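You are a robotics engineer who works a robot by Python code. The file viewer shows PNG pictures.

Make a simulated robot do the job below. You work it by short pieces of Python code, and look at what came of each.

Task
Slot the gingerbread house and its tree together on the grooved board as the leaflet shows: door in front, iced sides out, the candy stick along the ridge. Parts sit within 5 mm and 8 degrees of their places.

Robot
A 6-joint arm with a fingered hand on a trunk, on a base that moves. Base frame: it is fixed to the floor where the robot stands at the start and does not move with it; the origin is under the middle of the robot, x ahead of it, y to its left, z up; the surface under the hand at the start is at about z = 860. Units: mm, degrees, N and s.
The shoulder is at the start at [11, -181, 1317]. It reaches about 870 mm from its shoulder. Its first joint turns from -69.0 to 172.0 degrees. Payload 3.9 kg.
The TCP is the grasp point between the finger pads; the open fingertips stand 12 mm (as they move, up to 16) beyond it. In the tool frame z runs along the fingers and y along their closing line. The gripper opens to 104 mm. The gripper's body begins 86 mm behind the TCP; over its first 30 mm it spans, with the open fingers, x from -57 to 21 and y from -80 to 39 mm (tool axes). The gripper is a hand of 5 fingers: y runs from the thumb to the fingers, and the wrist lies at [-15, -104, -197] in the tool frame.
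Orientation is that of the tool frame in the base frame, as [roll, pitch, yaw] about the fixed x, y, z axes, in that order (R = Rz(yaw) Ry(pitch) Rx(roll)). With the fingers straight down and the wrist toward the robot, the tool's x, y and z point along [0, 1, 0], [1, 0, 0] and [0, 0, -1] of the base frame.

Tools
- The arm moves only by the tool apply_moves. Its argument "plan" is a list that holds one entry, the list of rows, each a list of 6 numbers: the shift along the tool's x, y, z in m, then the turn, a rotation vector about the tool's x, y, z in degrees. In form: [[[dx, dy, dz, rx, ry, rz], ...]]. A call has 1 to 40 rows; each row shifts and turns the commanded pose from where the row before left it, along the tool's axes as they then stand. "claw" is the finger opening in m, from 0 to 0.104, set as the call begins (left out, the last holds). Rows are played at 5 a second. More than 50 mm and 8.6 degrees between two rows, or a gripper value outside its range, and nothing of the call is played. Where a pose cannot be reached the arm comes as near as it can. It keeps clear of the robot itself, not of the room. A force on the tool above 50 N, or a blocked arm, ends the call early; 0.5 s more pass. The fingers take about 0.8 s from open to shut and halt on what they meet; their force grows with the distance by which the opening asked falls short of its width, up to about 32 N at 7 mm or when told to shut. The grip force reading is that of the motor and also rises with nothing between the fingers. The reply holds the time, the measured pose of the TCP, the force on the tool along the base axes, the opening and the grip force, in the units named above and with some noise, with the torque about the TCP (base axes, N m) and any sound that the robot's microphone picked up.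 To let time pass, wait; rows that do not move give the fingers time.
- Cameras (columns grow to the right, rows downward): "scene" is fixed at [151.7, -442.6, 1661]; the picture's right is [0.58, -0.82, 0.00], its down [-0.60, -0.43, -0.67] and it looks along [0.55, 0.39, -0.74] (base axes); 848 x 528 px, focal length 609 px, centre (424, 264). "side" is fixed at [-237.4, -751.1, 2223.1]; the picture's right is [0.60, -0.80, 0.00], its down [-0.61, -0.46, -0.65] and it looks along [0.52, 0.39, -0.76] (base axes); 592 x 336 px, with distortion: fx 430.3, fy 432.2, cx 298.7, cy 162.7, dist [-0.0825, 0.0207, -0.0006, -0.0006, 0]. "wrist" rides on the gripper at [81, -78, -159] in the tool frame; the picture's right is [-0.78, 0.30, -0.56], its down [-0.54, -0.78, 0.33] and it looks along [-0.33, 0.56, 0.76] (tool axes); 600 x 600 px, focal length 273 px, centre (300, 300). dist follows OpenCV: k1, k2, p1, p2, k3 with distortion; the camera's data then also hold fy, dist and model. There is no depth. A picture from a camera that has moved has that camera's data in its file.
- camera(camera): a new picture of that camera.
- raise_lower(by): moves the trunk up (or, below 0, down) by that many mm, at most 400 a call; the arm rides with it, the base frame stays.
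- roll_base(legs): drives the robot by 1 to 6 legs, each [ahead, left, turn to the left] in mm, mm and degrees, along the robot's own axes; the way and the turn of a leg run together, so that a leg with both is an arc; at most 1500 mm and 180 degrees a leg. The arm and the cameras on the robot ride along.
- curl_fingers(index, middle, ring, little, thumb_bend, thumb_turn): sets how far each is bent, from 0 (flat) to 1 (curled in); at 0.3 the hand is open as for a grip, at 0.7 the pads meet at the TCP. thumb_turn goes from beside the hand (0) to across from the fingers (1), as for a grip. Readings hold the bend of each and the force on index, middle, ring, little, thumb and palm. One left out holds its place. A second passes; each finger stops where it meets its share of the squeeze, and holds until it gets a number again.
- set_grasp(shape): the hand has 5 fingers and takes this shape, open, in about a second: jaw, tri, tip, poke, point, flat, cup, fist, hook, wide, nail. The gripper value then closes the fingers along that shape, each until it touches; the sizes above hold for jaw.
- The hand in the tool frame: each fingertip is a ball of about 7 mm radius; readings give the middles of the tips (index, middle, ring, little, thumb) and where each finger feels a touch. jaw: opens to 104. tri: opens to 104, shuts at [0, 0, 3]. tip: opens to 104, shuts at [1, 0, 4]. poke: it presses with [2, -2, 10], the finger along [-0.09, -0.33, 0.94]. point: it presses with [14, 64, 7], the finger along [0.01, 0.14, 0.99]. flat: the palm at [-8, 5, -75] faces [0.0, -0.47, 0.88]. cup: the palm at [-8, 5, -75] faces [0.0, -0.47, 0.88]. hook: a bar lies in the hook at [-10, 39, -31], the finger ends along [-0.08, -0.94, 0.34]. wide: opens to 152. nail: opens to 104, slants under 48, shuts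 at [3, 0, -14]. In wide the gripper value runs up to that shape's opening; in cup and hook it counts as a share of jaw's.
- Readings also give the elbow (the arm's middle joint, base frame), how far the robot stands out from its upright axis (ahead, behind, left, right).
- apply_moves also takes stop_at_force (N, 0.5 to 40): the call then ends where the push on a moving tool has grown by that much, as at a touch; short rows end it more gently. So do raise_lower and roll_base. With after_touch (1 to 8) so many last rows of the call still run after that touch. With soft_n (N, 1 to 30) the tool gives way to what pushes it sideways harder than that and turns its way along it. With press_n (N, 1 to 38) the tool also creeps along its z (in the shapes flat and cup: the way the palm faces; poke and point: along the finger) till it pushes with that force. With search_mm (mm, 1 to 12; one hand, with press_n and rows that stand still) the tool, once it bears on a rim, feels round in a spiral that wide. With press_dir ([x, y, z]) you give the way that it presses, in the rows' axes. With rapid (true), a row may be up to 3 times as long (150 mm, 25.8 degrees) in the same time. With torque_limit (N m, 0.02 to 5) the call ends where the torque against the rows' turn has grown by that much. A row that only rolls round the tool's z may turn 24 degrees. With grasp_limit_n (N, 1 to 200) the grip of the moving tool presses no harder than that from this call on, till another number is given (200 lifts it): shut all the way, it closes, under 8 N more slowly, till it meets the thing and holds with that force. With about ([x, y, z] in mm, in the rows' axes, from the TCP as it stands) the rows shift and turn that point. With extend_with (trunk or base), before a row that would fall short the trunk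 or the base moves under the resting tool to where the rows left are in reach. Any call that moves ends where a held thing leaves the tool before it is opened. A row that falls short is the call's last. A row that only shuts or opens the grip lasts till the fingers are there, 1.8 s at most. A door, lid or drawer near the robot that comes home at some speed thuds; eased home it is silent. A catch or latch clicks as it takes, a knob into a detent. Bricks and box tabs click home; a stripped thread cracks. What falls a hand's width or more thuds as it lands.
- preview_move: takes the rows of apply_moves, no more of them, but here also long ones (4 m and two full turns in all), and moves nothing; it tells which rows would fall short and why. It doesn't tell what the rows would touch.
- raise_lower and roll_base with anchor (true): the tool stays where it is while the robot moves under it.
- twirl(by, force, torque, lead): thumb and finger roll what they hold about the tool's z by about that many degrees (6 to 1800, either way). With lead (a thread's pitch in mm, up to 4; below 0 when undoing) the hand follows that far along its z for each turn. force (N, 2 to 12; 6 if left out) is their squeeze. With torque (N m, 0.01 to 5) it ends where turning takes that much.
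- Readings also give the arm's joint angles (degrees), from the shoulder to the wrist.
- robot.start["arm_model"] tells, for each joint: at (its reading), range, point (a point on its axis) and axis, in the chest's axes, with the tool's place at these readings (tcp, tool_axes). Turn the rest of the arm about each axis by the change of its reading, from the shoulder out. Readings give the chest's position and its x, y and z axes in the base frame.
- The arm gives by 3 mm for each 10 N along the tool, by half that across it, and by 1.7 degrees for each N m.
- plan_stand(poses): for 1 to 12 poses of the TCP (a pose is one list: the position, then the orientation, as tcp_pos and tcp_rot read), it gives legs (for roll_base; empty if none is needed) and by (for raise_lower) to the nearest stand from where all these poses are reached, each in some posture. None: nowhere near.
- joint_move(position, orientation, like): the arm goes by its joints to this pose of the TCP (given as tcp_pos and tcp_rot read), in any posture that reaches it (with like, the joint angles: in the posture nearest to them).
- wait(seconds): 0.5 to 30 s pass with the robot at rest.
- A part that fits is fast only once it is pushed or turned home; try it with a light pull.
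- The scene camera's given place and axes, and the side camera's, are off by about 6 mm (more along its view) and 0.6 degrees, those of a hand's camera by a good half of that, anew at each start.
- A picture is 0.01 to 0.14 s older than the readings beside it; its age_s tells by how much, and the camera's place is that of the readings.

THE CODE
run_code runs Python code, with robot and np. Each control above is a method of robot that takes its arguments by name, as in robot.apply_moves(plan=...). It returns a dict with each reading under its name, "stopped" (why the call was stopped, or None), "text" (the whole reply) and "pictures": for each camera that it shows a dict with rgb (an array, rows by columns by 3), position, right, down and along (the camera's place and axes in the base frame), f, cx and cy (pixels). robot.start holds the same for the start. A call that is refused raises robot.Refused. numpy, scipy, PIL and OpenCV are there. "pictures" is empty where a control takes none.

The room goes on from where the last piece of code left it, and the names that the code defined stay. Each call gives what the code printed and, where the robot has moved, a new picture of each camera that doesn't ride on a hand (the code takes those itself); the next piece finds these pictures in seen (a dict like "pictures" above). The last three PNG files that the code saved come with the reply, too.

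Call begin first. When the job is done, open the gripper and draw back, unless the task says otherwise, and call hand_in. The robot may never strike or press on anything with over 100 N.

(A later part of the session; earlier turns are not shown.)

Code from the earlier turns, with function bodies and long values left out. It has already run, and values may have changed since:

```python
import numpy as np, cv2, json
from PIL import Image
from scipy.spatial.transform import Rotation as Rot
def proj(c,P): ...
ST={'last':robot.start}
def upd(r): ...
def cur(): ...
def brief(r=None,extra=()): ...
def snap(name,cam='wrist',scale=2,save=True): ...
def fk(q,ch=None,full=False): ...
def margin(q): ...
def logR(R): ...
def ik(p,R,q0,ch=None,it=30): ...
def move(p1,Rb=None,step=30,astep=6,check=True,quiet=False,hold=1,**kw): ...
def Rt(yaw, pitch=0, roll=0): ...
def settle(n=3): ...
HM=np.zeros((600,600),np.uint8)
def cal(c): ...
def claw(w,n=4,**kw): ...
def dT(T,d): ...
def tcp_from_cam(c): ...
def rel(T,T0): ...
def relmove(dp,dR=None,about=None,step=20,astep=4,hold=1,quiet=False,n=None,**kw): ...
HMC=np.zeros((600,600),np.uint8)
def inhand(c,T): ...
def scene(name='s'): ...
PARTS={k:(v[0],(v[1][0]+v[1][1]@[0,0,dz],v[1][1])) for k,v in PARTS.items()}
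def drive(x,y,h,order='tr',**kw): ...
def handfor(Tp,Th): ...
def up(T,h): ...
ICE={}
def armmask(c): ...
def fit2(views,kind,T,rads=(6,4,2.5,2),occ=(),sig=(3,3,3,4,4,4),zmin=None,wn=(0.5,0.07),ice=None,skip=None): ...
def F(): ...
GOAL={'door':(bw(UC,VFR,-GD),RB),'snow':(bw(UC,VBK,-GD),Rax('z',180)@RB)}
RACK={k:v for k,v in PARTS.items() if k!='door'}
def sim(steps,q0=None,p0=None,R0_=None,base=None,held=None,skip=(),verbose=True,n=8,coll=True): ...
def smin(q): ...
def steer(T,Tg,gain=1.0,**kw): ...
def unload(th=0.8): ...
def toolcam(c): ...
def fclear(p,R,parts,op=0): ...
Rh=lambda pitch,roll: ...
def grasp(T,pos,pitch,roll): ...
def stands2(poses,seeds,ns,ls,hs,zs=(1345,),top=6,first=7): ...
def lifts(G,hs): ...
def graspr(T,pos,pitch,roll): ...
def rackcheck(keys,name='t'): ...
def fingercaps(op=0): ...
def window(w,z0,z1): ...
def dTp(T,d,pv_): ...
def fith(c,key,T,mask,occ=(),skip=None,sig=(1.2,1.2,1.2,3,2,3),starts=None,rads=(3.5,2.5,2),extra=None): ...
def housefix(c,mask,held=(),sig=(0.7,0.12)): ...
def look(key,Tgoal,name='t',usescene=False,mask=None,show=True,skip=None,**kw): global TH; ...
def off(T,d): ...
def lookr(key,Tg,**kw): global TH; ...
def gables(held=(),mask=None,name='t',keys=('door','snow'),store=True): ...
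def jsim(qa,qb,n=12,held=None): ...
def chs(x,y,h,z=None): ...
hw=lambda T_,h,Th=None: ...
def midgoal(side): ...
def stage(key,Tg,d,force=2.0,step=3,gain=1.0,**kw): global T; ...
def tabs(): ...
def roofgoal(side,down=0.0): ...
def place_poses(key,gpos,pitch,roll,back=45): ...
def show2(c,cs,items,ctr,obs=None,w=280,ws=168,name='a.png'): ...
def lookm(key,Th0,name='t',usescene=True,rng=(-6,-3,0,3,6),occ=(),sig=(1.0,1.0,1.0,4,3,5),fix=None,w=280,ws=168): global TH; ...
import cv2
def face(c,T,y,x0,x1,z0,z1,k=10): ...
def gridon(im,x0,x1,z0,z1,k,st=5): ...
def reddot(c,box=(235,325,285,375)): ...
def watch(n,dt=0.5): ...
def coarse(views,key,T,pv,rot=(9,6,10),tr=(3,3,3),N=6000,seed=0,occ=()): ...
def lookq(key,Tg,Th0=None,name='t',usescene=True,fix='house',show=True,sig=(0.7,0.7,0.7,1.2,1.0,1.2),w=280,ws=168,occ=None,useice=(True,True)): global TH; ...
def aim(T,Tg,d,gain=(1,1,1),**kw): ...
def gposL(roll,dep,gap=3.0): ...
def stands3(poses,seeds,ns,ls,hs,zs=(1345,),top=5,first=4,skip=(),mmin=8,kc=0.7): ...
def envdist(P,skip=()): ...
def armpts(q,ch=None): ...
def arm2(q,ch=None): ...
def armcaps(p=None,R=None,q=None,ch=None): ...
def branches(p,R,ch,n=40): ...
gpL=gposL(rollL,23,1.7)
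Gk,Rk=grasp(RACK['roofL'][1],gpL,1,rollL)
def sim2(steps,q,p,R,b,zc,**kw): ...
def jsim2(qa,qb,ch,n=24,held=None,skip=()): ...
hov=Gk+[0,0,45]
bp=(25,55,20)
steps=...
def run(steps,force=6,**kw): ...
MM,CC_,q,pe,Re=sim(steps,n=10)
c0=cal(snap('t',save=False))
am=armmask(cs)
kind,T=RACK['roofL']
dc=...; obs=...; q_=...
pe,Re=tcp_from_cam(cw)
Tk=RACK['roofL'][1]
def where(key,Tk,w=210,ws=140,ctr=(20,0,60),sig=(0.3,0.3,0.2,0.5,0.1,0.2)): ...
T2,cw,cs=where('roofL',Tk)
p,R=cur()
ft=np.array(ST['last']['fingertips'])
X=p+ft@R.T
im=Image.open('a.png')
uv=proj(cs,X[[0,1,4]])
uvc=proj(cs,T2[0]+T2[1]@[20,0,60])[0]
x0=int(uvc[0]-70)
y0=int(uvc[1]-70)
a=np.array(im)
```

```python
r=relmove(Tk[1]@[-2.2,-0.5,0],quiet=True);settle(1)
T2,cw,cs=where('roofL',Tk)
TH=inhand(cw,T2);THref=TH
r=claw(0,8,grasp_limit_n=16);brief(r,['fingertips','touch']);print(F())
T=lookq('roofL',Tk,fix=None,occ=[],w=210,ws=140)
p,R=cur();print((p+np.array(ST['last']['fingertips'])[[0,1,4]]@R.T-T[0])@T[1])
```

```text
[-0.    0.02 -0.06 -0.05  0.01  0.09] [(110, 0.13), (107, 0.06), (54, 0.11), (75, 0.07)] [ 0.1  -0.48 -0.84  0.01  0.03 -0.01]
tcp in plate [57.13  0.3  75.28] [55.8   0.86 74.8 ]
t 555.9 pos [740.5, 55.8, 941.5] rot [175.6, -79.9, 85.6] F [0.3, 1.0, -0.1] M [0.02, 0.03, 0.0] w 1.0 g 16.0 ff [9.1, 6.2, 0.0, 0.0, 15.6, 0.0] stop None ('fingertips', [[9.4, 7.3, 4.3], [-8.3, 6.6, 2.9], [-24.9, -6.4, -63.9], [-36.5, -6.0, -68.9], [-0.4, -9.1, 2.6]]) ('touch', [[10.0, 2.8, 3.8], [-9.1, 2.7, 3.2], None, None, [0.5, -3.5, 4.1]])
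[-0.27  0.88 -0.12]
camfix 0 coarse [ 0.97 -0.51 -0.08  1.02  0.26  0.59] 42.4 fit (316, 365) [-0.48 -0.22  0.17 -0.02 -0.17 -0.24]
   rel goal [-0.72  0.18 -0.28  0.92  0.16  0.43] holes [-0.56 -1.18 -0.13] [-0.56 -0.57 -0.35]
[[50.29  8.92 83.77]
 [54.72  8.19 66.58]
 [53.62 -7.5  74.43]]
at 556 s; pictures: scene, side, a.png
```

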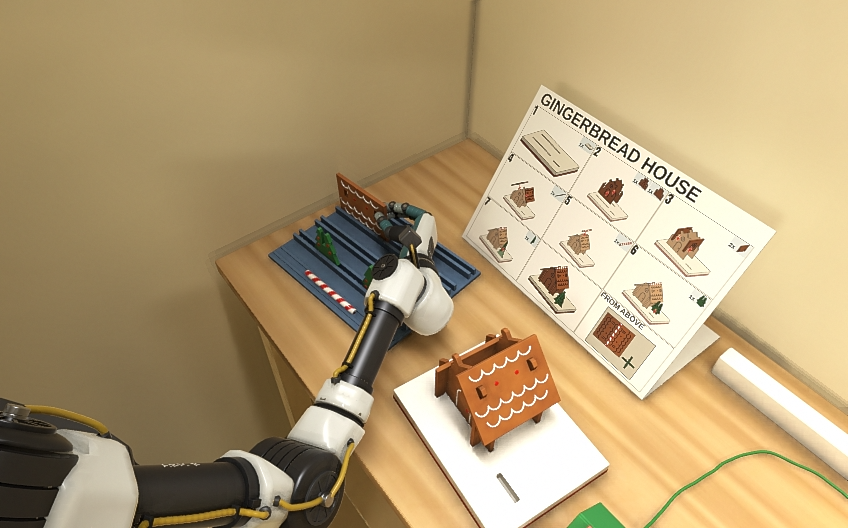

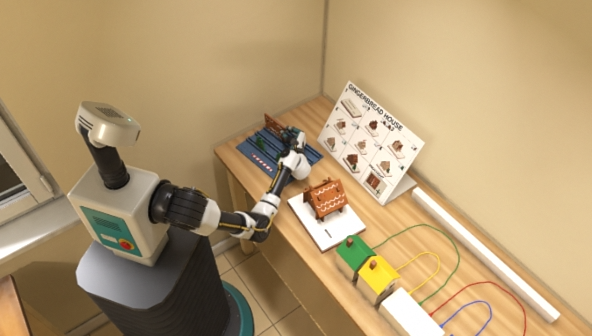

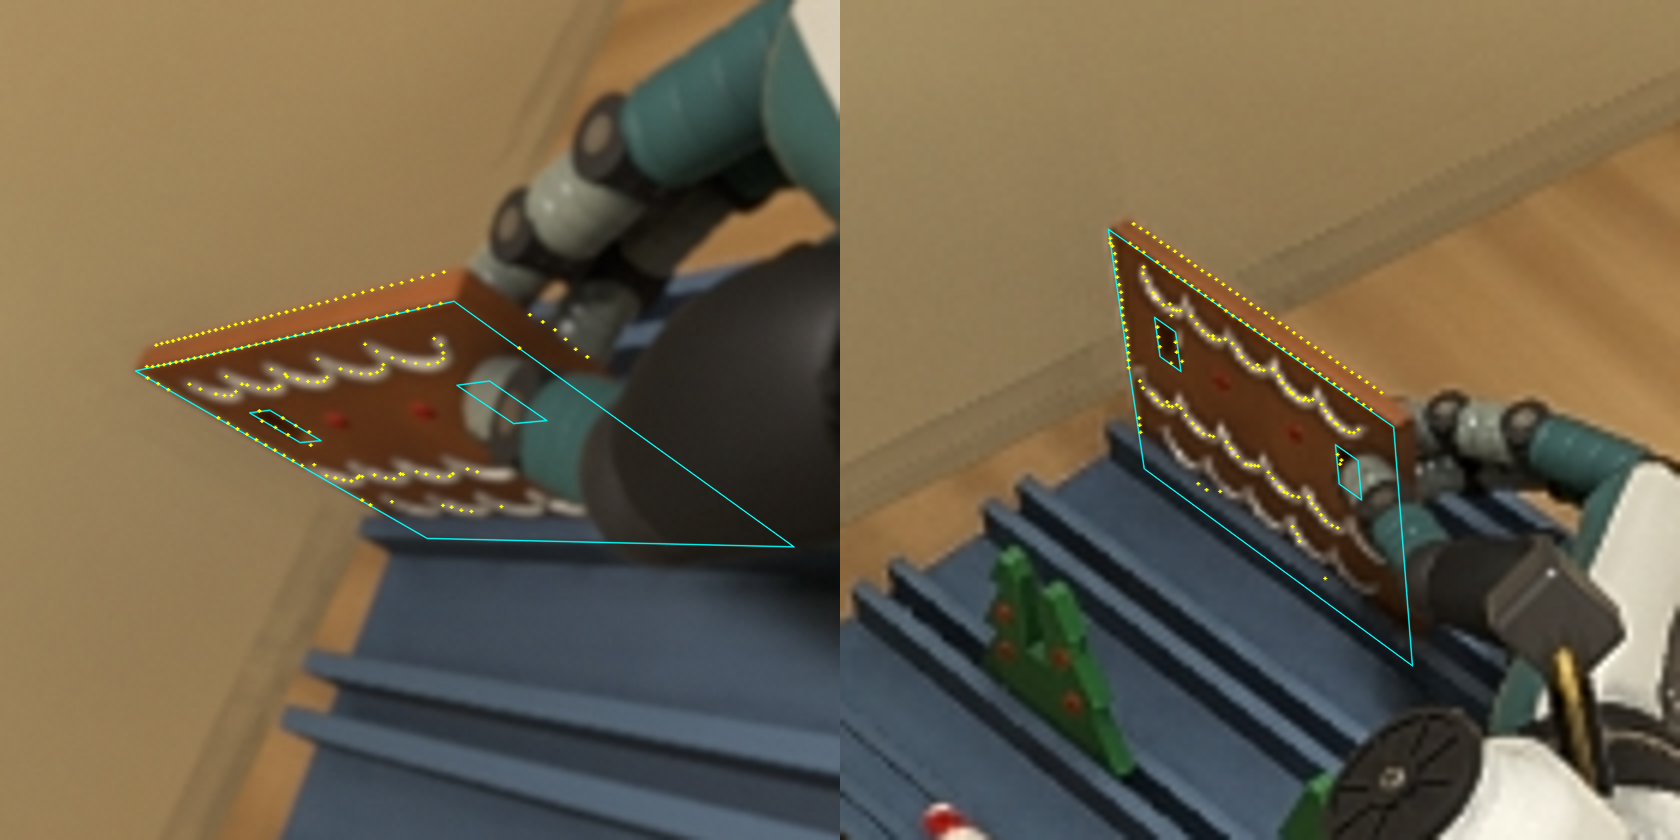

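```python
THref=TH
r=relmove([0,0,8],step=2,stop_at_force=5);print(F())
for i in range(3):
    T=lookq('roofL',up(Tk,8),fix=None,occ=[],w=210,ws=140,show=i==2);print('   in hand',rel(TH,THref),ST['last']['finger forces']);upd(robot.wait(seconds=3))
```

```text
t 557.6 pos [740.6, 56.2, 949.5] rot [176.0, -79.8, 85.2] F [-0.4, 0.2, -0.8] M [-0.06, 0.03, -0.03] w 1.1 g 16.2 ff [8.7, 6.9, 0.0, 0.1, 15.8, 0.0] stop None
[-0.13  0.   -0.86]
camfix 0 coarse [ 0.5  -0.27 -0.06 -0.18 -3.39  0.1 ] 41.7 fit (319, 375) [-0.07 -0.03  0.45 -0.18 -0.27 -0.15]
   rel goal [ 3.69  0.   -3.12  0.6  -3.58  0.37] holes [-0.38 -0.94 -5.72] [-0.54 -0.46 -0.72]
   in hand [ 5.31 -0.72 -3.06 -0.35 -3.66 -0.06] [8.7, 6.7, 0.0, 0.0, 15.7, 0.0]
camfix 0 coarse [ 0.46  0.02 -0.39 -0.27 -3.73  0.26] 41.9 fit (312, 371) [-0.17 -0.11  0.57 -0.29 -0.39 -0.23]
   rel goal [ 4.58  0.12 -2.8   0.45 -3.95  0.43] holes [ 0.11 -0.7  -5.68] [-0.08 -0.12 -0.17]
   in hand [ 5.81 -0.84 -3.7  -0.55 -4.13  0.02] [8.3, 6.9, 0.0, 0.0, 15.1, 0.1]
camfix 0 coarse [ 0.61 -0.53 -0.17 -0.46 -3.66 -0.17] 41.7 fit (312, 375) [-0.35  0.3   0.7  -0.03 -0.45  0.16]
   rel goal [ 4.71  0.07 -2.58  0.47 -3.99  0.36] holes [ 0.18 -0.73 -5.5 ] [-0.01 -0.25  0.07]
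   in hand [ 5.74 -0.89 -3.34 -0.5  -4.11 -0.01] [8.5, 6.3, 0.0, 0.1, 15.3, 0.0]
at 567 s; pictures: scene, side, a.png
```

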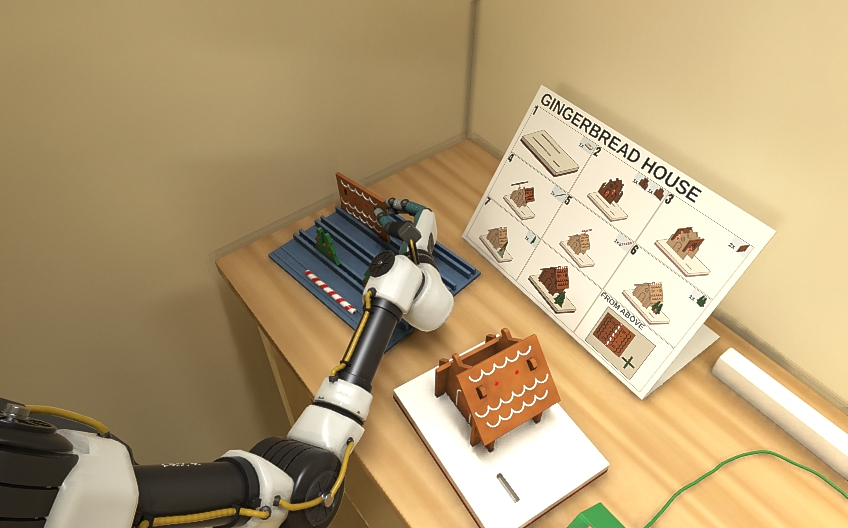

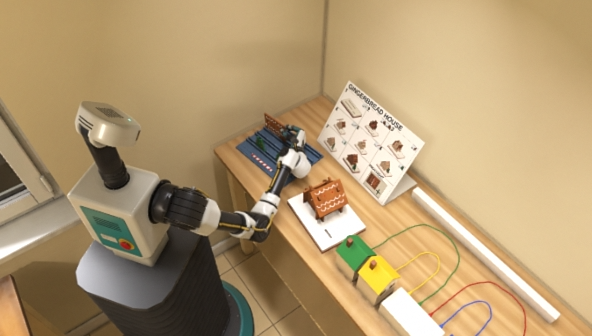

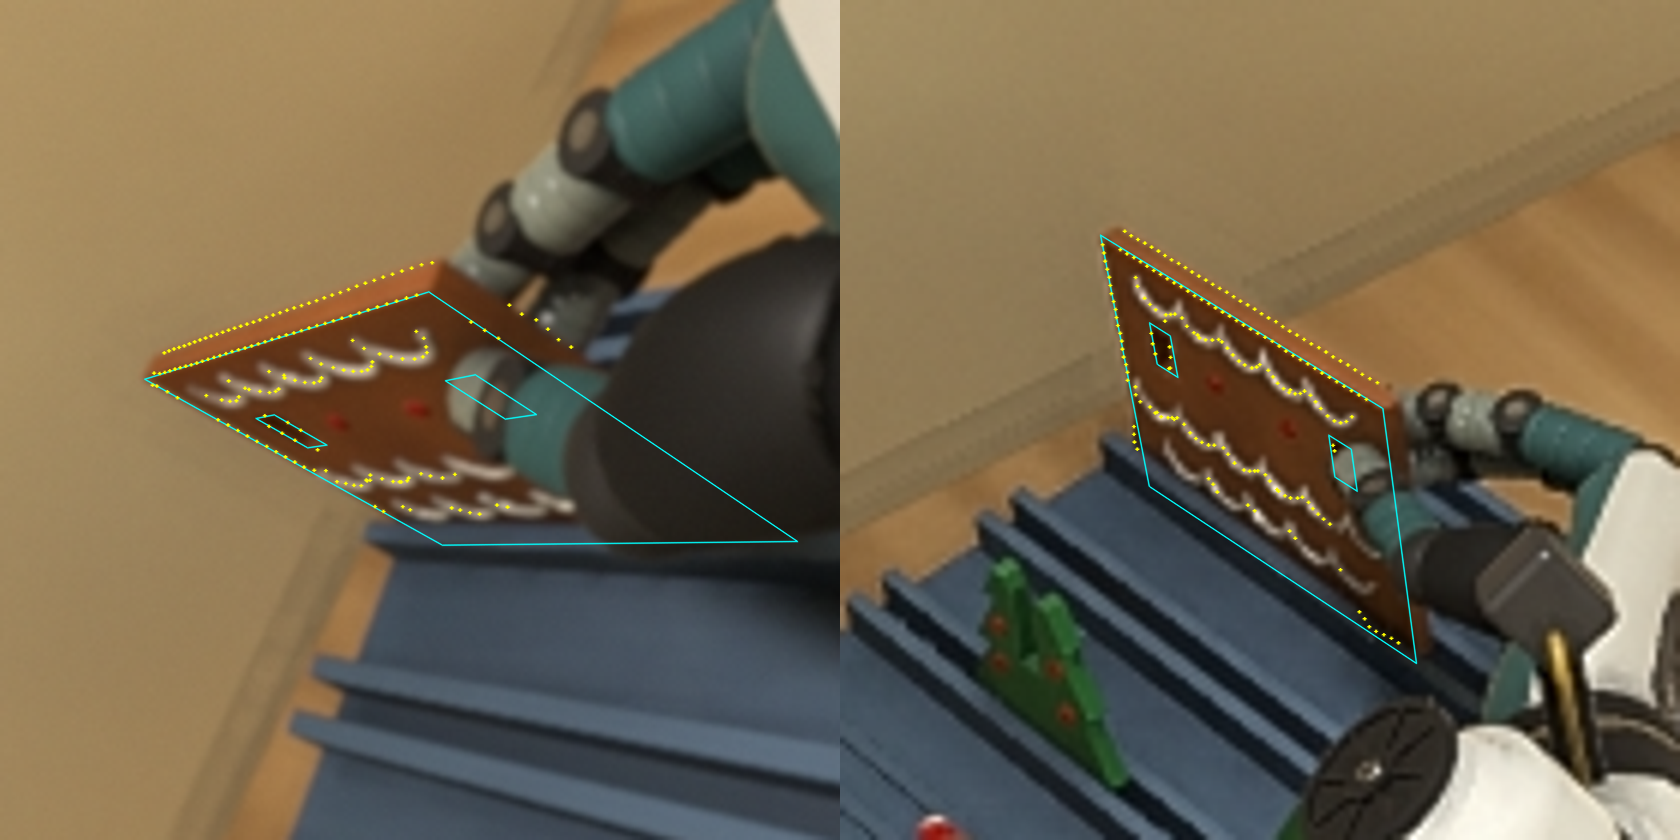

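```python
h=8
for i in range(2):
    r=relmove([0,0,4],step=2,stop_at_force=5,quiet=True);h+=4;upd(robot.wait(seconds=1.5))
    T=lookq('roofL',up(Tk,h),Th0=TH,fix=None,occ=[],w=210,ws=140,show=i==1);print('   in hand',rel(TH,THref),ST['last']['finger forces'],'corner z',(T[0]+T[1]@[-61.8,0,0])[2]-866.7,ST['last']['fingertips'],F())
```

```text
camfix 0 coarse [ 1.16 -0.24  0.14  0.27  0.89  0.33] 44.1 fit (332, 387) [-0.74  0.13  0.04 -0.35 -0.21 -0.27]
   rel goal [ 4.11 -0.48 -1.9   0.3  -3.37  0.53] holes [ 0.28 -1.21 -4.34] [ 0.13 -0.48  0.36]
   in hand [ 5.22 -1.17 -2.5  -0.58 -3.43  0.05] [8.8, 6.1, 0.0, 0.1, 15.3, 0.0] corner z 5.949885556057893 [[9.1, 6.9, 4.6], [-8.3, 7.0, 3.4], [-25.1, -4.0, -66.1], [-37.2, -5.6, -71.3], [-0.4, -9.1, 2.6]] [-0.08 -0.25 -0.26]
camfix 0 coarse [ 0.86 -0.07 -0.54  0.59 -0.01  0.38] 44.0 fit (333, 426) [-1.07  0.55  0.16 -0.21 -0.22 -0.02]
   rel goal [ 4.25  0.98 -1.37  0.79 -3.52  0.86] holes [ 0.24 -0.54 -3.92] [0.08 0.63 1.  ]
   in hand [ 5.36 -0.57 -3.1  -0.21 -3.66  0.43] [7.7, 7.6, 0.1, 0.1, 15.2, 0.1] corner z 10.306224544857173 [[9.1, 6.7, 3.5], [-9.4, 7.4, 3.9], [-25.1, -4.0, -66.1], [-37.2, -5.6, -71.3], [-0.4, -9.1, 2.6]] [-0.13  0.41 -0.96]
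at 573 s; pictures: scene, side, a.png
```

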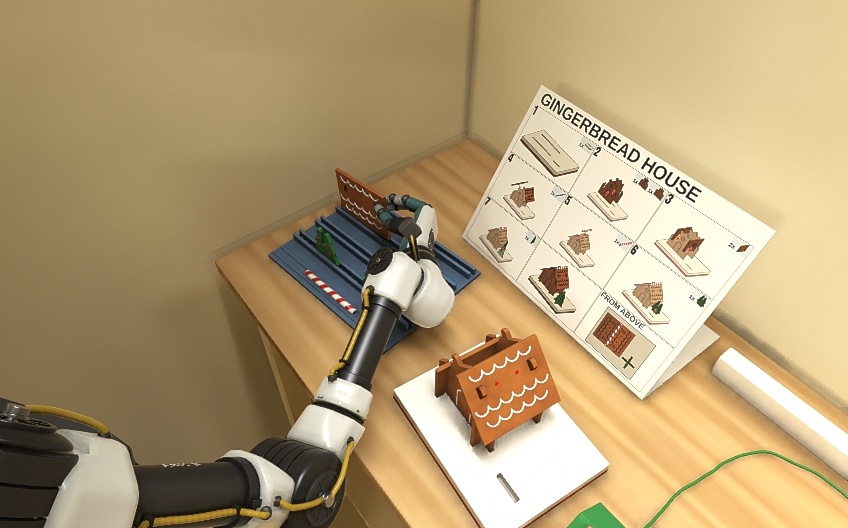

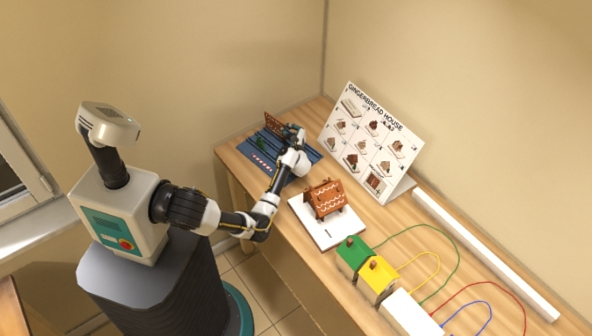

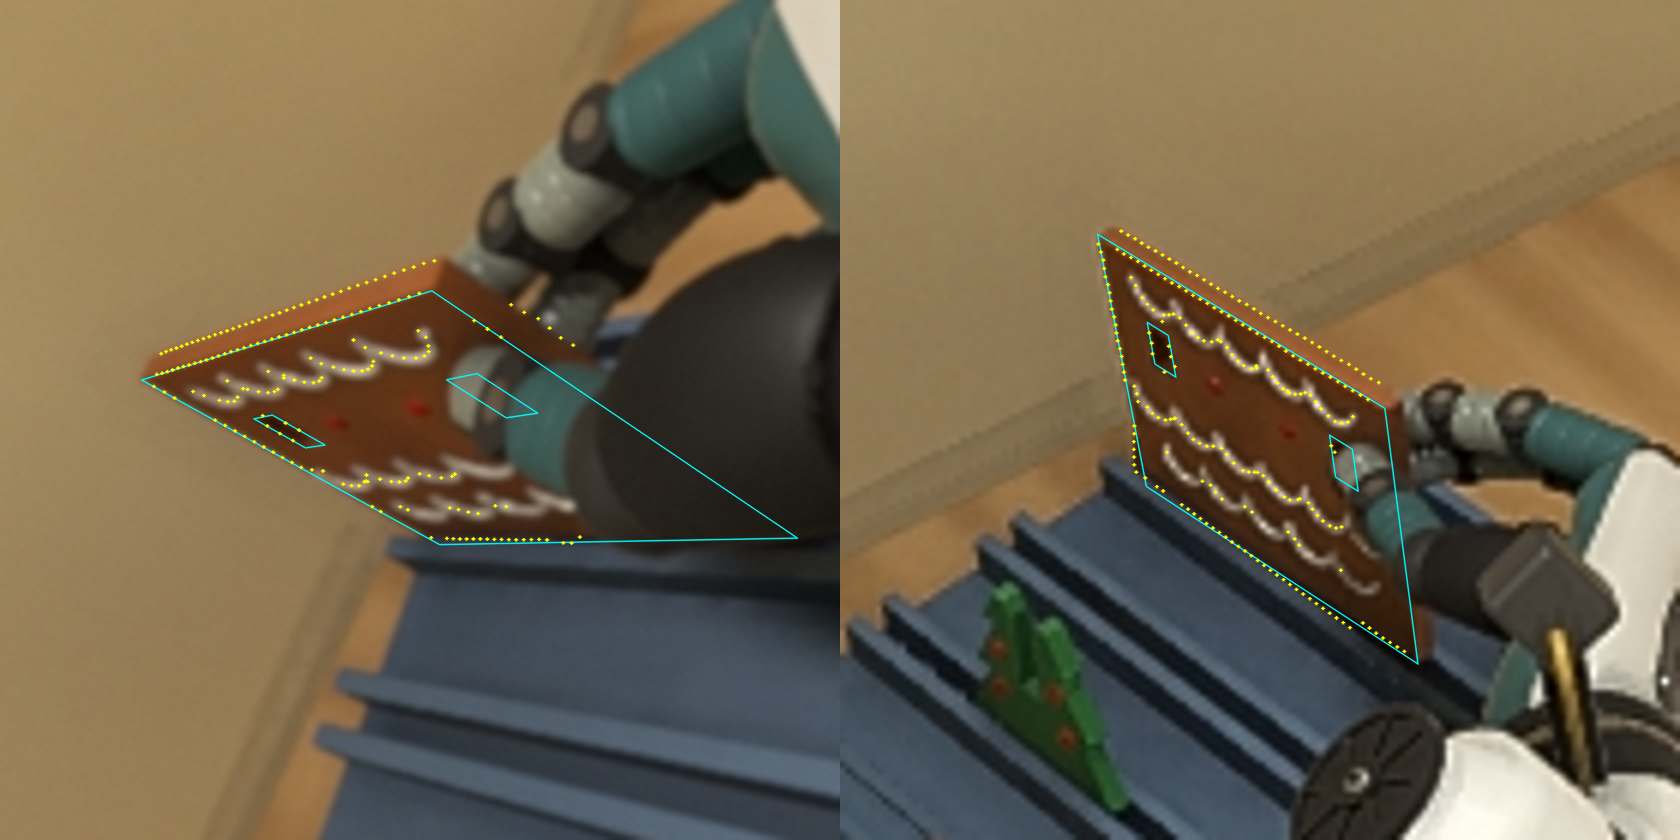

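```python
THref=TH
r=relmove([0,0,44],step=8,stop_at_force=5)
if not r['stopped']:
    del RACK['roofL']
    r=upd(robot.raise_lower(by=float(1345-ST['last']['chest position'][2])));brief(r,['joint angles','chest position'])
    T=lookq('roofL',None,fix=None,occ=[],w=210,ws=140);print('   in hand',rel(TH,THref))
    Tg=GOAL['roofL'];hvL=handfor(up(off(Tg,[0,-40,0]),50),TH)
    for bq in ((-143,-64,20),(-181,-53,20),(-206,6,10)):
        MM,CC_,qa,pa,Ra=sim([('b',*bq,'tr')],held=('roof',TH));ch=chs(*bq,1345)
        qh,e=ik(*hvL,np.array([25,4,0,88,132,83,1.]),ch);print(bq,'hover',hvL[0],qh,e,margin(qh))
        for s in (0.55,0.65,0.75):
            qb=qa+(qh-qa)*s;pb,Rb=fk(qb,ch);print('  ',s,qb.round(),pb.round(),round(smin(qb)),jsim2(qa,qb,ch,held=('roof',TH)),sim([('m',*hvL)],q0=qb,p0=pb,R0_=Rb,base=bq,held=('roof',TH),verbose=False)[:2])
```

```text
t 575.0 pos [739.5, 53.8, 1004.0] rot [175.6, -79.8, 85.6] F [-0.1, -0.3, -0.6] M [-0.02, 0.03, 0.01] w 0.7 g 16.0 ff [7.7, 7.5, 0.0, 0.1, 15.1, 0.0] stop None
t 576.7 pos [739.2, 54.9, 1093.9] rot [173.9, -80.2, 87.3] F [0.1, 0.0, -1.0] M [-0.02, -0.02, 0.0] w 0.9 g 15.9 ff [7.6, 7.6, 0.1, 0.1, 15.2, 0.0] stop None ('joint angles', [26.3, 20.3, 0.0, 83.3, 65.9, -37.7, 39.5]) ('chest position', [4.3, 44.6, 1344.7])
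camfix 0 coarse [ 0.45 -0.11 -0.03  0.41 -0.13  0.55] 45.7 fit (351, 423) [-0.38  0.29 -0.04  0.43  0.27  0.14]
   in hand [-0.11  0.59  0.06  0.84  0.15  0.7 ]
b [ 571.  -61. 1094.] q [26, 20, 83, 65, -37, 39] margin 43 clear (58.1, 'roofRH', 10)
(-143, -64, 20) hover [ 533.42 -199.77 1066.73] [ 27.62   4.56   0.    92.45 130.86  89.39   0.81] 0.01583497473721836 25.609784205979338
   0.55 [ 27.  12.   0.  88. 102.  32.  18.] [ 610. -162. 1227.] 40 (53, 1098, (70.3, 'roofRH', 10), [1, 6, 8, 8, 4, -2, -10]) (np.float64(25.579175000676855), (50.3, 'roofRH', 3))
   0.65 [ 27.  10.   0.  89. 108.  45.  14.] [ 605. -188. 1205.] 55 (74, 1098, (70.3, 'roofRH', 10), [1, 7, 9, 6, 0, -9, -20]) (np.float64(25.580472937953573), (50.3, 'roofRH', 3))
   0.75 [ 27.   8.   0.  90. 115.  58.  10.] [ 594. -206. 1172.] 69 (97, 1098, (70.3, 'roofRH', 10), [1, 7, 8, 3, -5, -18, -30]) (np.float64(25.581046452132625), (50.3, 'roofRH', 3))
b [ 533.  -50. 1094.] q [26, 20, 83, 65, -37, 39] margin 43 clear (66.0, 'roofRH', 10)
(-181, -53, 20) hover [ 533.42 -199.77 1066.73] [ 33.42   7.34   0.    82.59 133.51  86.11   3.36] 3.4491245475276986e-05 28.89414249696847
   0.55 [ 30.  13.   0.  83. 103.  30.  20.] [ 595. -159. 1222.] 38 (51, 1098, (88.0, 'roofRH', 8), [1, 5, 7, 6, 2, -3, -11]) (np.float64(28.861084438612863), (50.3, 'roofRH', 3))
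   0.65 [ 31.  12.   0.  83. 110.  43.  16.] [ 594. -185. 1201.] 52 (71, 1098, (88.0, 'roofRH', 8), [1, 6, 7, 4, -1, -10, -21]) (np.float64(28.862262482071458), (50.3, 'roofRH', 3))
   0.75 [ 32.  11.   0.  83. 117.  55.  12.] [ 586. -203. 1169.] 65 (94, 1098, (82.1, 'roofRH', 7), [1, 6, 7, 2, -7, -18, -31]) (np.float64(28.862776300638018), (50.3, 'roofRH', 3))
b [ 498. -115. 1094.] q [26, 20, 83, 65, -37, 39] margin 43 clear (58.6, 'roofRH', 6)
(-206, 6, 10) hover [ 533.42 -199.77 1066.73] [ 41.69   2.74   0.    68.27 132.96  75.11   2.31] 0.0011876152678279713 25.737757743269384
   0.55 [ 35.  11.   0.  75. 103.  24.  19.] [ 571. -197. 1206.] 30 (42, 1098, (63.9, 'roofRH', 6), [1, 4, 6, 4, 0, -5, -12]) (np.float64(25.740771733494284), (50.3, 'roofRH', 3))
   0.65 [ 36.   9.   0.  74. 109.  36.  15.] [ 573. -215. 1187.] 43 (58, 1098, (63.9, 'roofRH', 6), [1, 5, 6, 3, -3, -11, -21]) (np.float64(25.740152840143622), (50.3, 'roofRH', 3))
   0.75 [ 38.   7.   0.  72. 116.  47.  12.] [ 569. -225. 1158.] 55 (78, 1098, (63.9, 'roofRH', 6), [1, 5, 5, 0, -8, -19, -30]) (np.float64(25.739861147689652), (50.3, 'roofRH', 3))
at 577 s; pictures: scene, side, a.png
```

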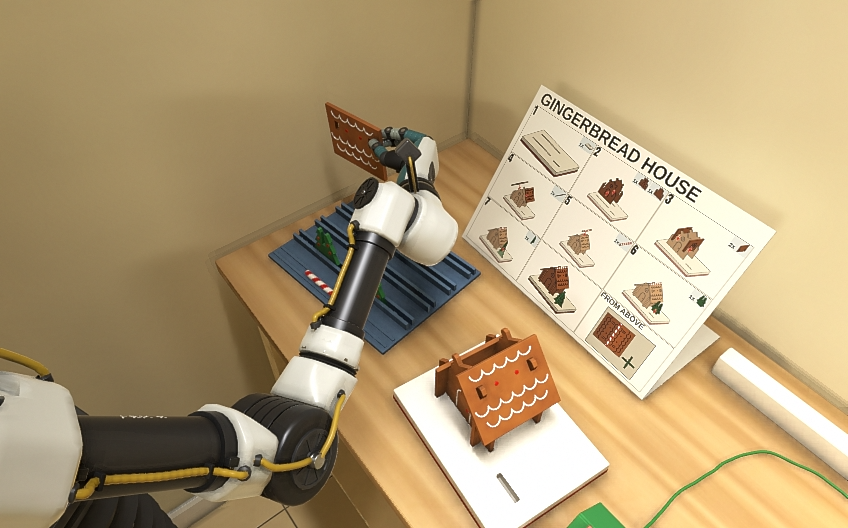

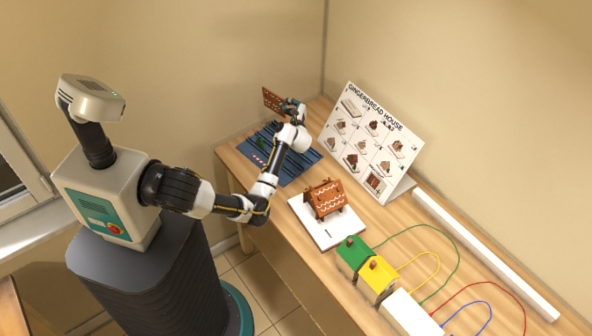

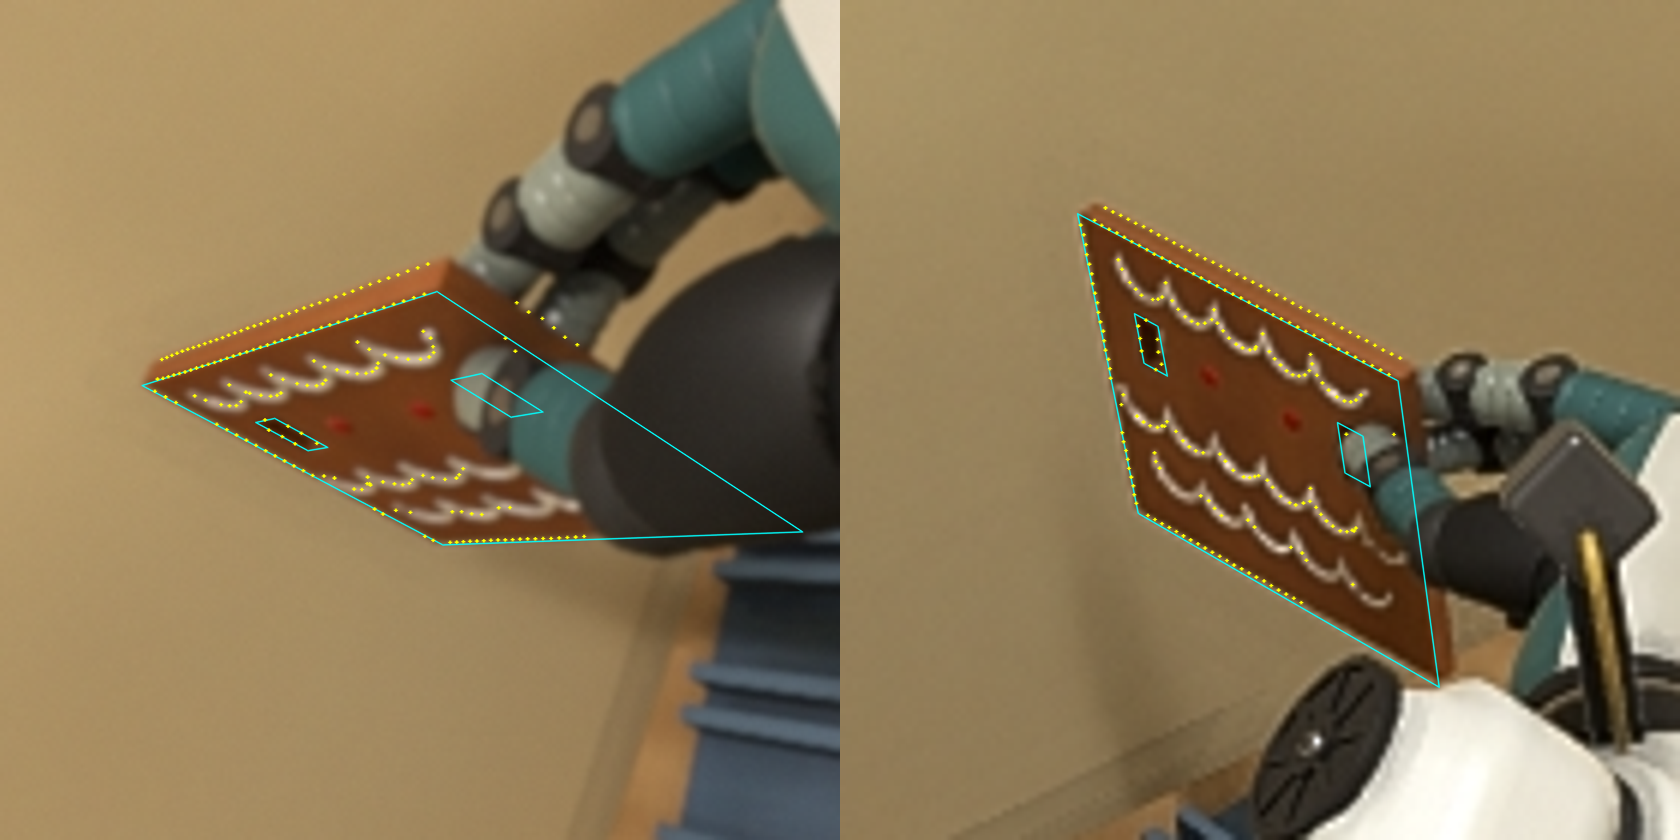

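```python
bq=(-181,-53,20)
drive(*bq,'tr')
qa=np.array(ST['last']['joint angles']);qh,e=ik(*hvL,np.array([33,7,0,82,133,86,3.]));qb=qa+(qh-qa)*0.58;pb,Rb=fk(qb);print(qb,pb,jsim2(qa,qb,None,held=('roof',TH)))
def jmove(qb):
    pb,Rb=fk(qb);rpy=Rot.from_matrix(Rb).as_euler('xyz',degrees=True)
    r=upd(robot.joint_move(position=[float(a) for a in pb],orientation=[float(a) for a in rpy],like=[float(a) for a in qb]));brief(r,['joint angles','chest position']);return r
r=jmove(qb)
T=lookq('roofL',None,fix=None,occ=[],w=210,ws=168,usescene=False);print('   in hand',rel(TH,THref))
```

```text
t 579.5 pos [533.0, -52.1, 1097.0] rot [175.1, -79.8, 86.7] F [0.0, -0.7, -0.1] M [-0.05, 0.01, 0.02] w 0.9 g 15.6 ff [7.6, 7.6, 0.0, 0.1, 15.2, 0.1] stop None ('robot x, y, heading', [-174.6, -51.6, 19.8]) ('joint angles', [26.4, 20.3, 0.0, 83.4, 65.3, -38.0, 40.1]) ('elbow', [90.0, -274.2, 1080.3])
[ 30.77  12.67   0.    82.6  104.77  33.89  18.77] [ 594.25 -168.15 1217.22] (57, 1097, (87.3, 'roofRH', 8), [0, 5, 7, 6, 1, -5, -14])
Traceback (most recent call last):
  File "code148", line 7, in <module>
    r=jmove(qb)
  File "code148", line 6, in jmove
    r=upd(robot.joint_move(position=[float(a) for a in pb],orientation=[float(a) for a in rpy],like=[float(a) for a in qb]));brief(r,['joint angles','chest position']);return r
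          ~~~~~~~~~~~~~~~~^^^^^^^^^^^^^^^^^^^^^^^^^^^^^^^^^^^^^^^^^^^^^^^^^^^^^^^^^^^^^^^^^^^^^^^^^^^^^^^^^^^^^^^^^^^^^^^^^
Refused: it found no way there; nothing moved
at 579 s; pictures: scene, side
```

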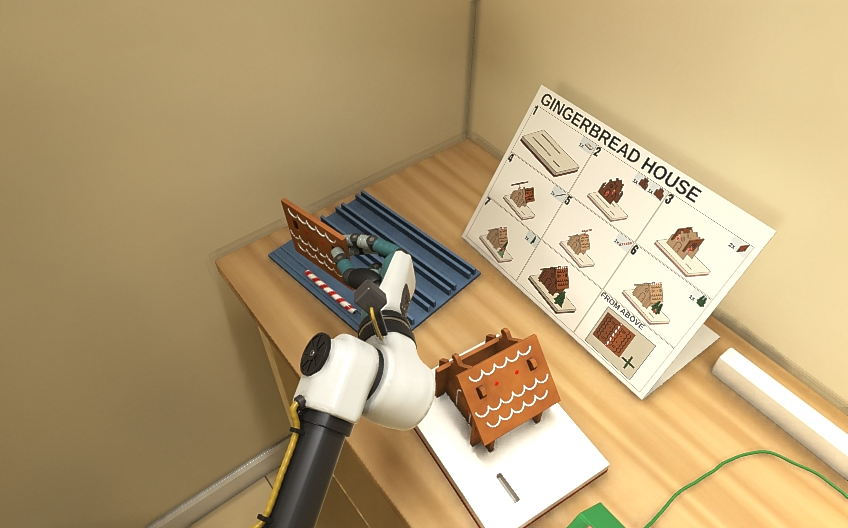

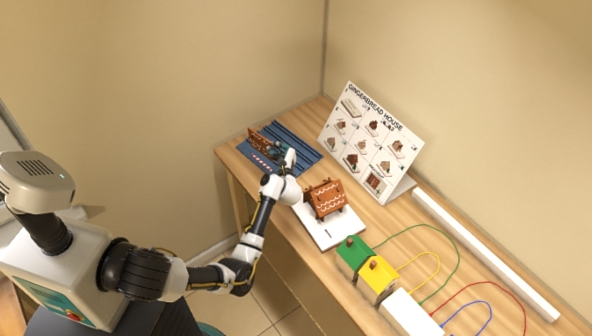

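```python
def rowsq(qa,qb,n):
    rows=[];p0,R0_=fk(qa)
    for s in np.linspace(0,1,n+1)[1:]:
        p1,R1=fk(qa+(qb-qa)*s);rows.append([float(a) for a in np.r_[R0_.T@(p1-p0)/1000,np.degrees(logR(R0_.T@R1))]]);p0,R0_=p1,R1
    return rows
r=robot.preview_move(plan=[rowsq(qa,qb,24)]);print(r['text'])
r=robot.preview_move(plan=[rowsq(qa,qh,40)]);print(r['text'])
```

```text
every row is in reach
fingertips at the last pose, as now bent (base frame): [[598.0, -179.0, 1223.0], [606.0, -172.0, 1209.0], [552.0, -174.0, 1159.0], [552.0, -168.0, 1148.0], [593.0, -162.0, 1220.0]]
every row is in reach
fingertips at the last pose, as now bent (base frame): [[534.0, -214.0, 1066.0], [537.0, -202.0, 1053.0], [478.0, -159.0, 1057.0], [477.0, -148.0, 1051.0], [540.0, -197.0, 1071.0]]
at 579 s; pictures: scene, side
```

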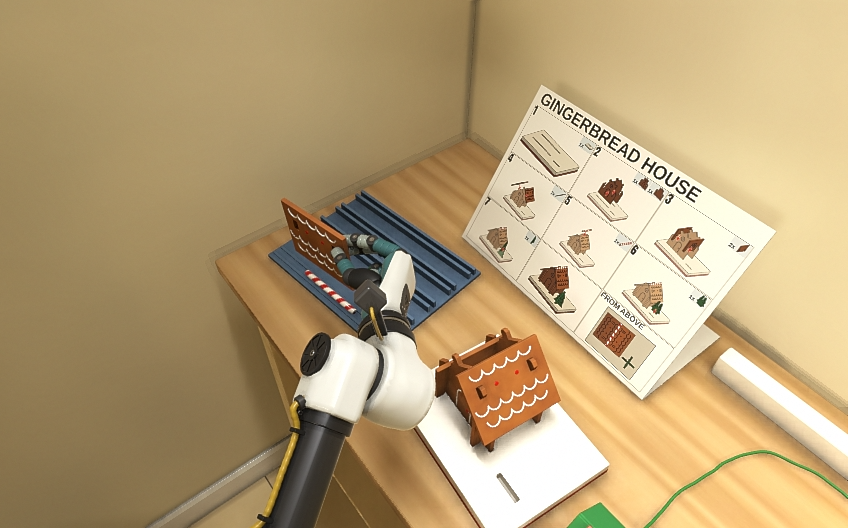

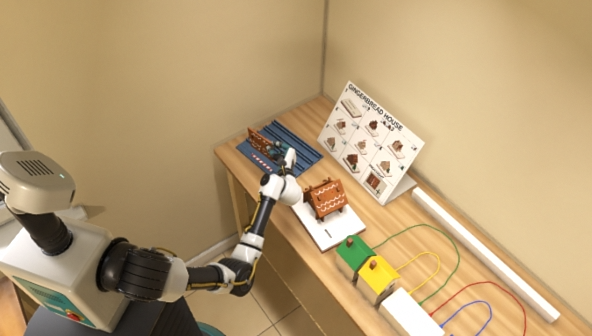

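```python
r=upd(robot.apply_moves(plan=[rowsq(qa,qb,36)+[[0.]*6]*2]));brief(r,['joint angles','chest position']);print(r['text'][:400]);print(qb,pb)
T=lookq('roofL',None,fix=None,occ=[],w=210,ws=168,usescene=False);print('   in hand',rel(TH,THref))
```

```text
t 587.8 pos [593.0, -171.1, 1216.8] rot [-23.6, -51.6, -131.1] F [0.1, 0.4, -0.7] M [-0.01, 0.06, 0.0] w 0.6 g 15.7 ff [7.4, 7.5, 0.1, 0.0, 14.9, 0.0] stop None ('joint angles', [30.5, 12.7, 0.0, 83.1, 105.2, 33.9, 18.3]) ('chest position', [-203.9, -68.2, 1343.6])
clock: 587.8
tcp_pos: [593.0, -171.1, 1216.8]
tcp_rot: [-23.6, -51.6, -131.1]
contact_force: [0.1, 0.4, -0.7]
mean force: [-0.15, -0.11, -0.58]
moment: [-0.01, 0.06, 0.0]
gripper_width: 0.6
grip_force: 15.7
shape: tri
bend: [0.68, 0.7, 1.0, 1.0, 0.69, 1.0]
finger forces: [7.4, 7.5, 0.1, 0.0, 14.9, 0.0]
fingertips: [[9.8, 7.3, 4.4], [-9.4, 7.4, 3.9], [-25.1, -4.0, -66.1], [-37.2, -5.6, -71.3], [-0.
[ 30.77  12.67   0.    82.6  104.77  33.89  18.77] [ 594.25 -168.15 1217.22]
camfix 0 coarse [ 0.45 -0.26 -0.35  0.79 -1.25  0.71] 22.0 fit (145, 194) [-1.96  1.06  0.25  0.4   0.04  0.14]
   in hand [ 0.08  1.52 -1.31  1.19 -1.21  0.85]
at 588 s; pictures: scene, side, a.png
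```

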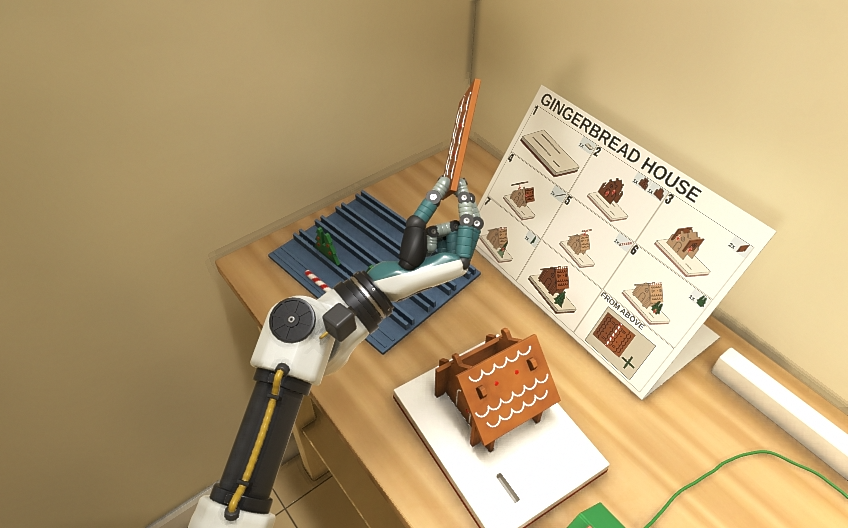

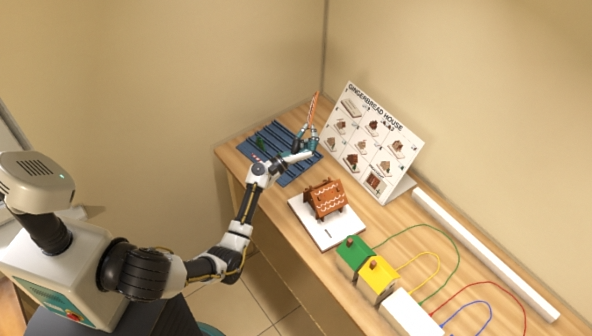

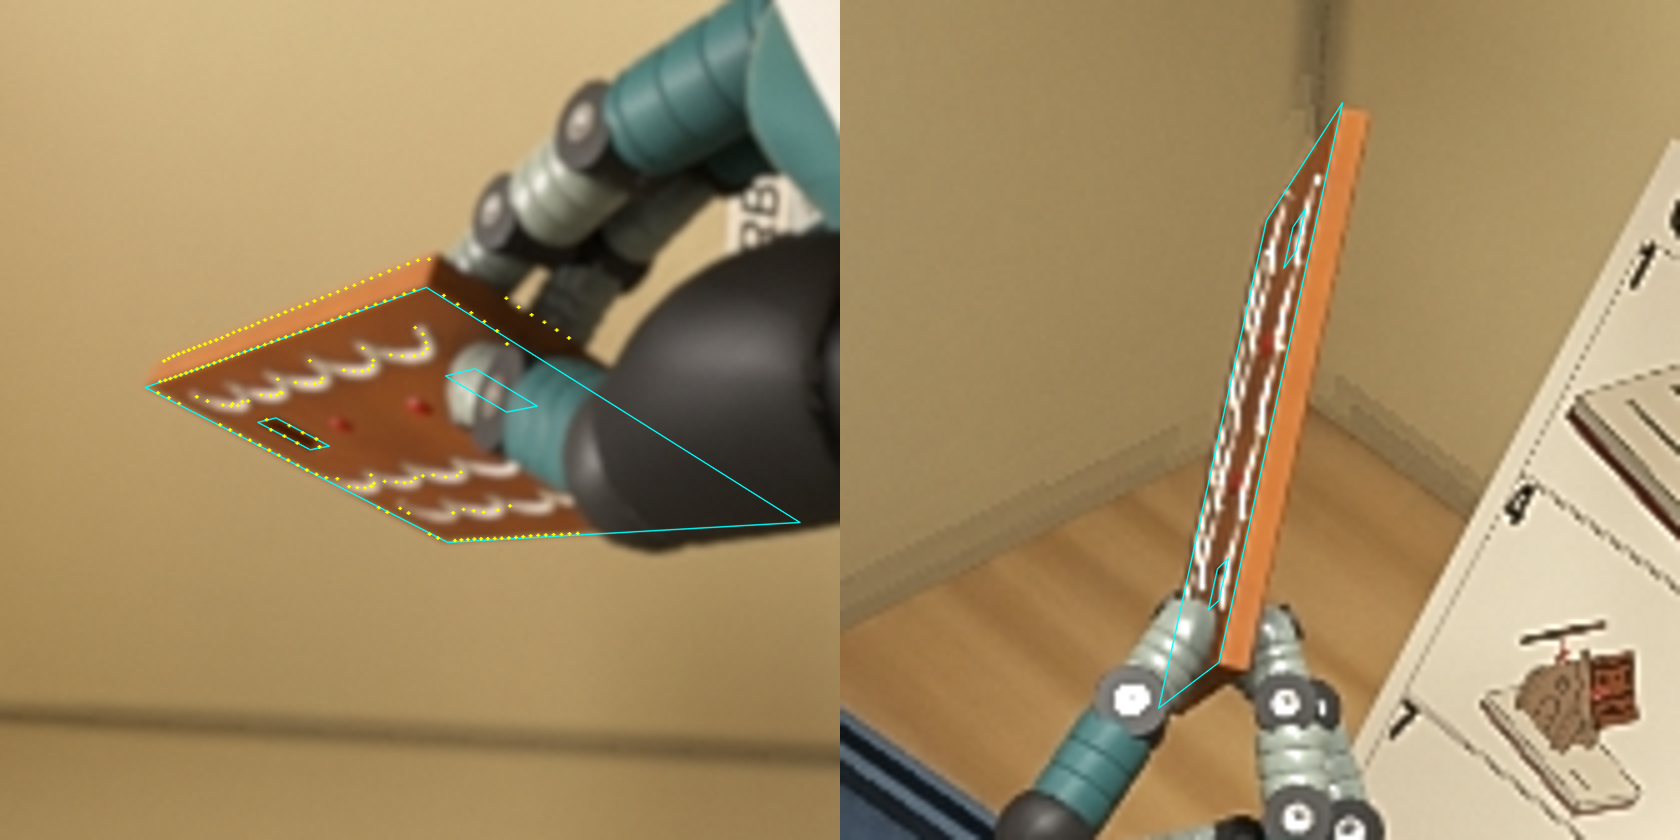

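```python
qa=np.array(ST['last']['joint angles']);print(jsim2(qa,qh,None,held=('roof',TH)))
r=upd(robot.apply_moves(plan=[rowsq(qa,qh,30)+[[0.]*6]*2]));brief(r,['joint angles']);settle(1)
T=lookq('roofL',Tg,w=280,ws=168);print('   in hand',rel(TH,THref));c=snap('w')
```

```text
(29, 1067, (50.3, 'roofRH', 3), [-14, -21, -28, -34, -40, -44, -45])
t 594.4 pos [534.7, -200.7, 1064.2] rot [-97.3, -43.5, -104.6] F [-0.5, 0.1, -1.8] M [0.0, 0.0, 0.02] w 0.6 g 16.0 ff [7.5, 7.7, 0.0, 0.0, 14.5, 0.1] stop None ('joint angles', [33.9, 7.2, 0.0, 81.9, 133.4, 85.7, 3.6])
camfix [ 0.8   0.24  0.08 -0.06 -0.02 -0.03] coarse [-0.9   0.64 -0.8   1.06 -1.33 -0.37] 47.2 fit (291, 411) [-1.28  0.26  0.14  0.23  0.1   0.1 ]
   rel goal [ -1.58 -71.35  32.06   0.16  -1.44  -0.76] holes [ -3.18 -70.99  31.04] [ -3.21 -72.06  33.06]
   in hand [-0.56  2.86 -1.87  1.29 -1.24 -0.26]
at 595 s; pictures: scene, side, a.png, w.png
```

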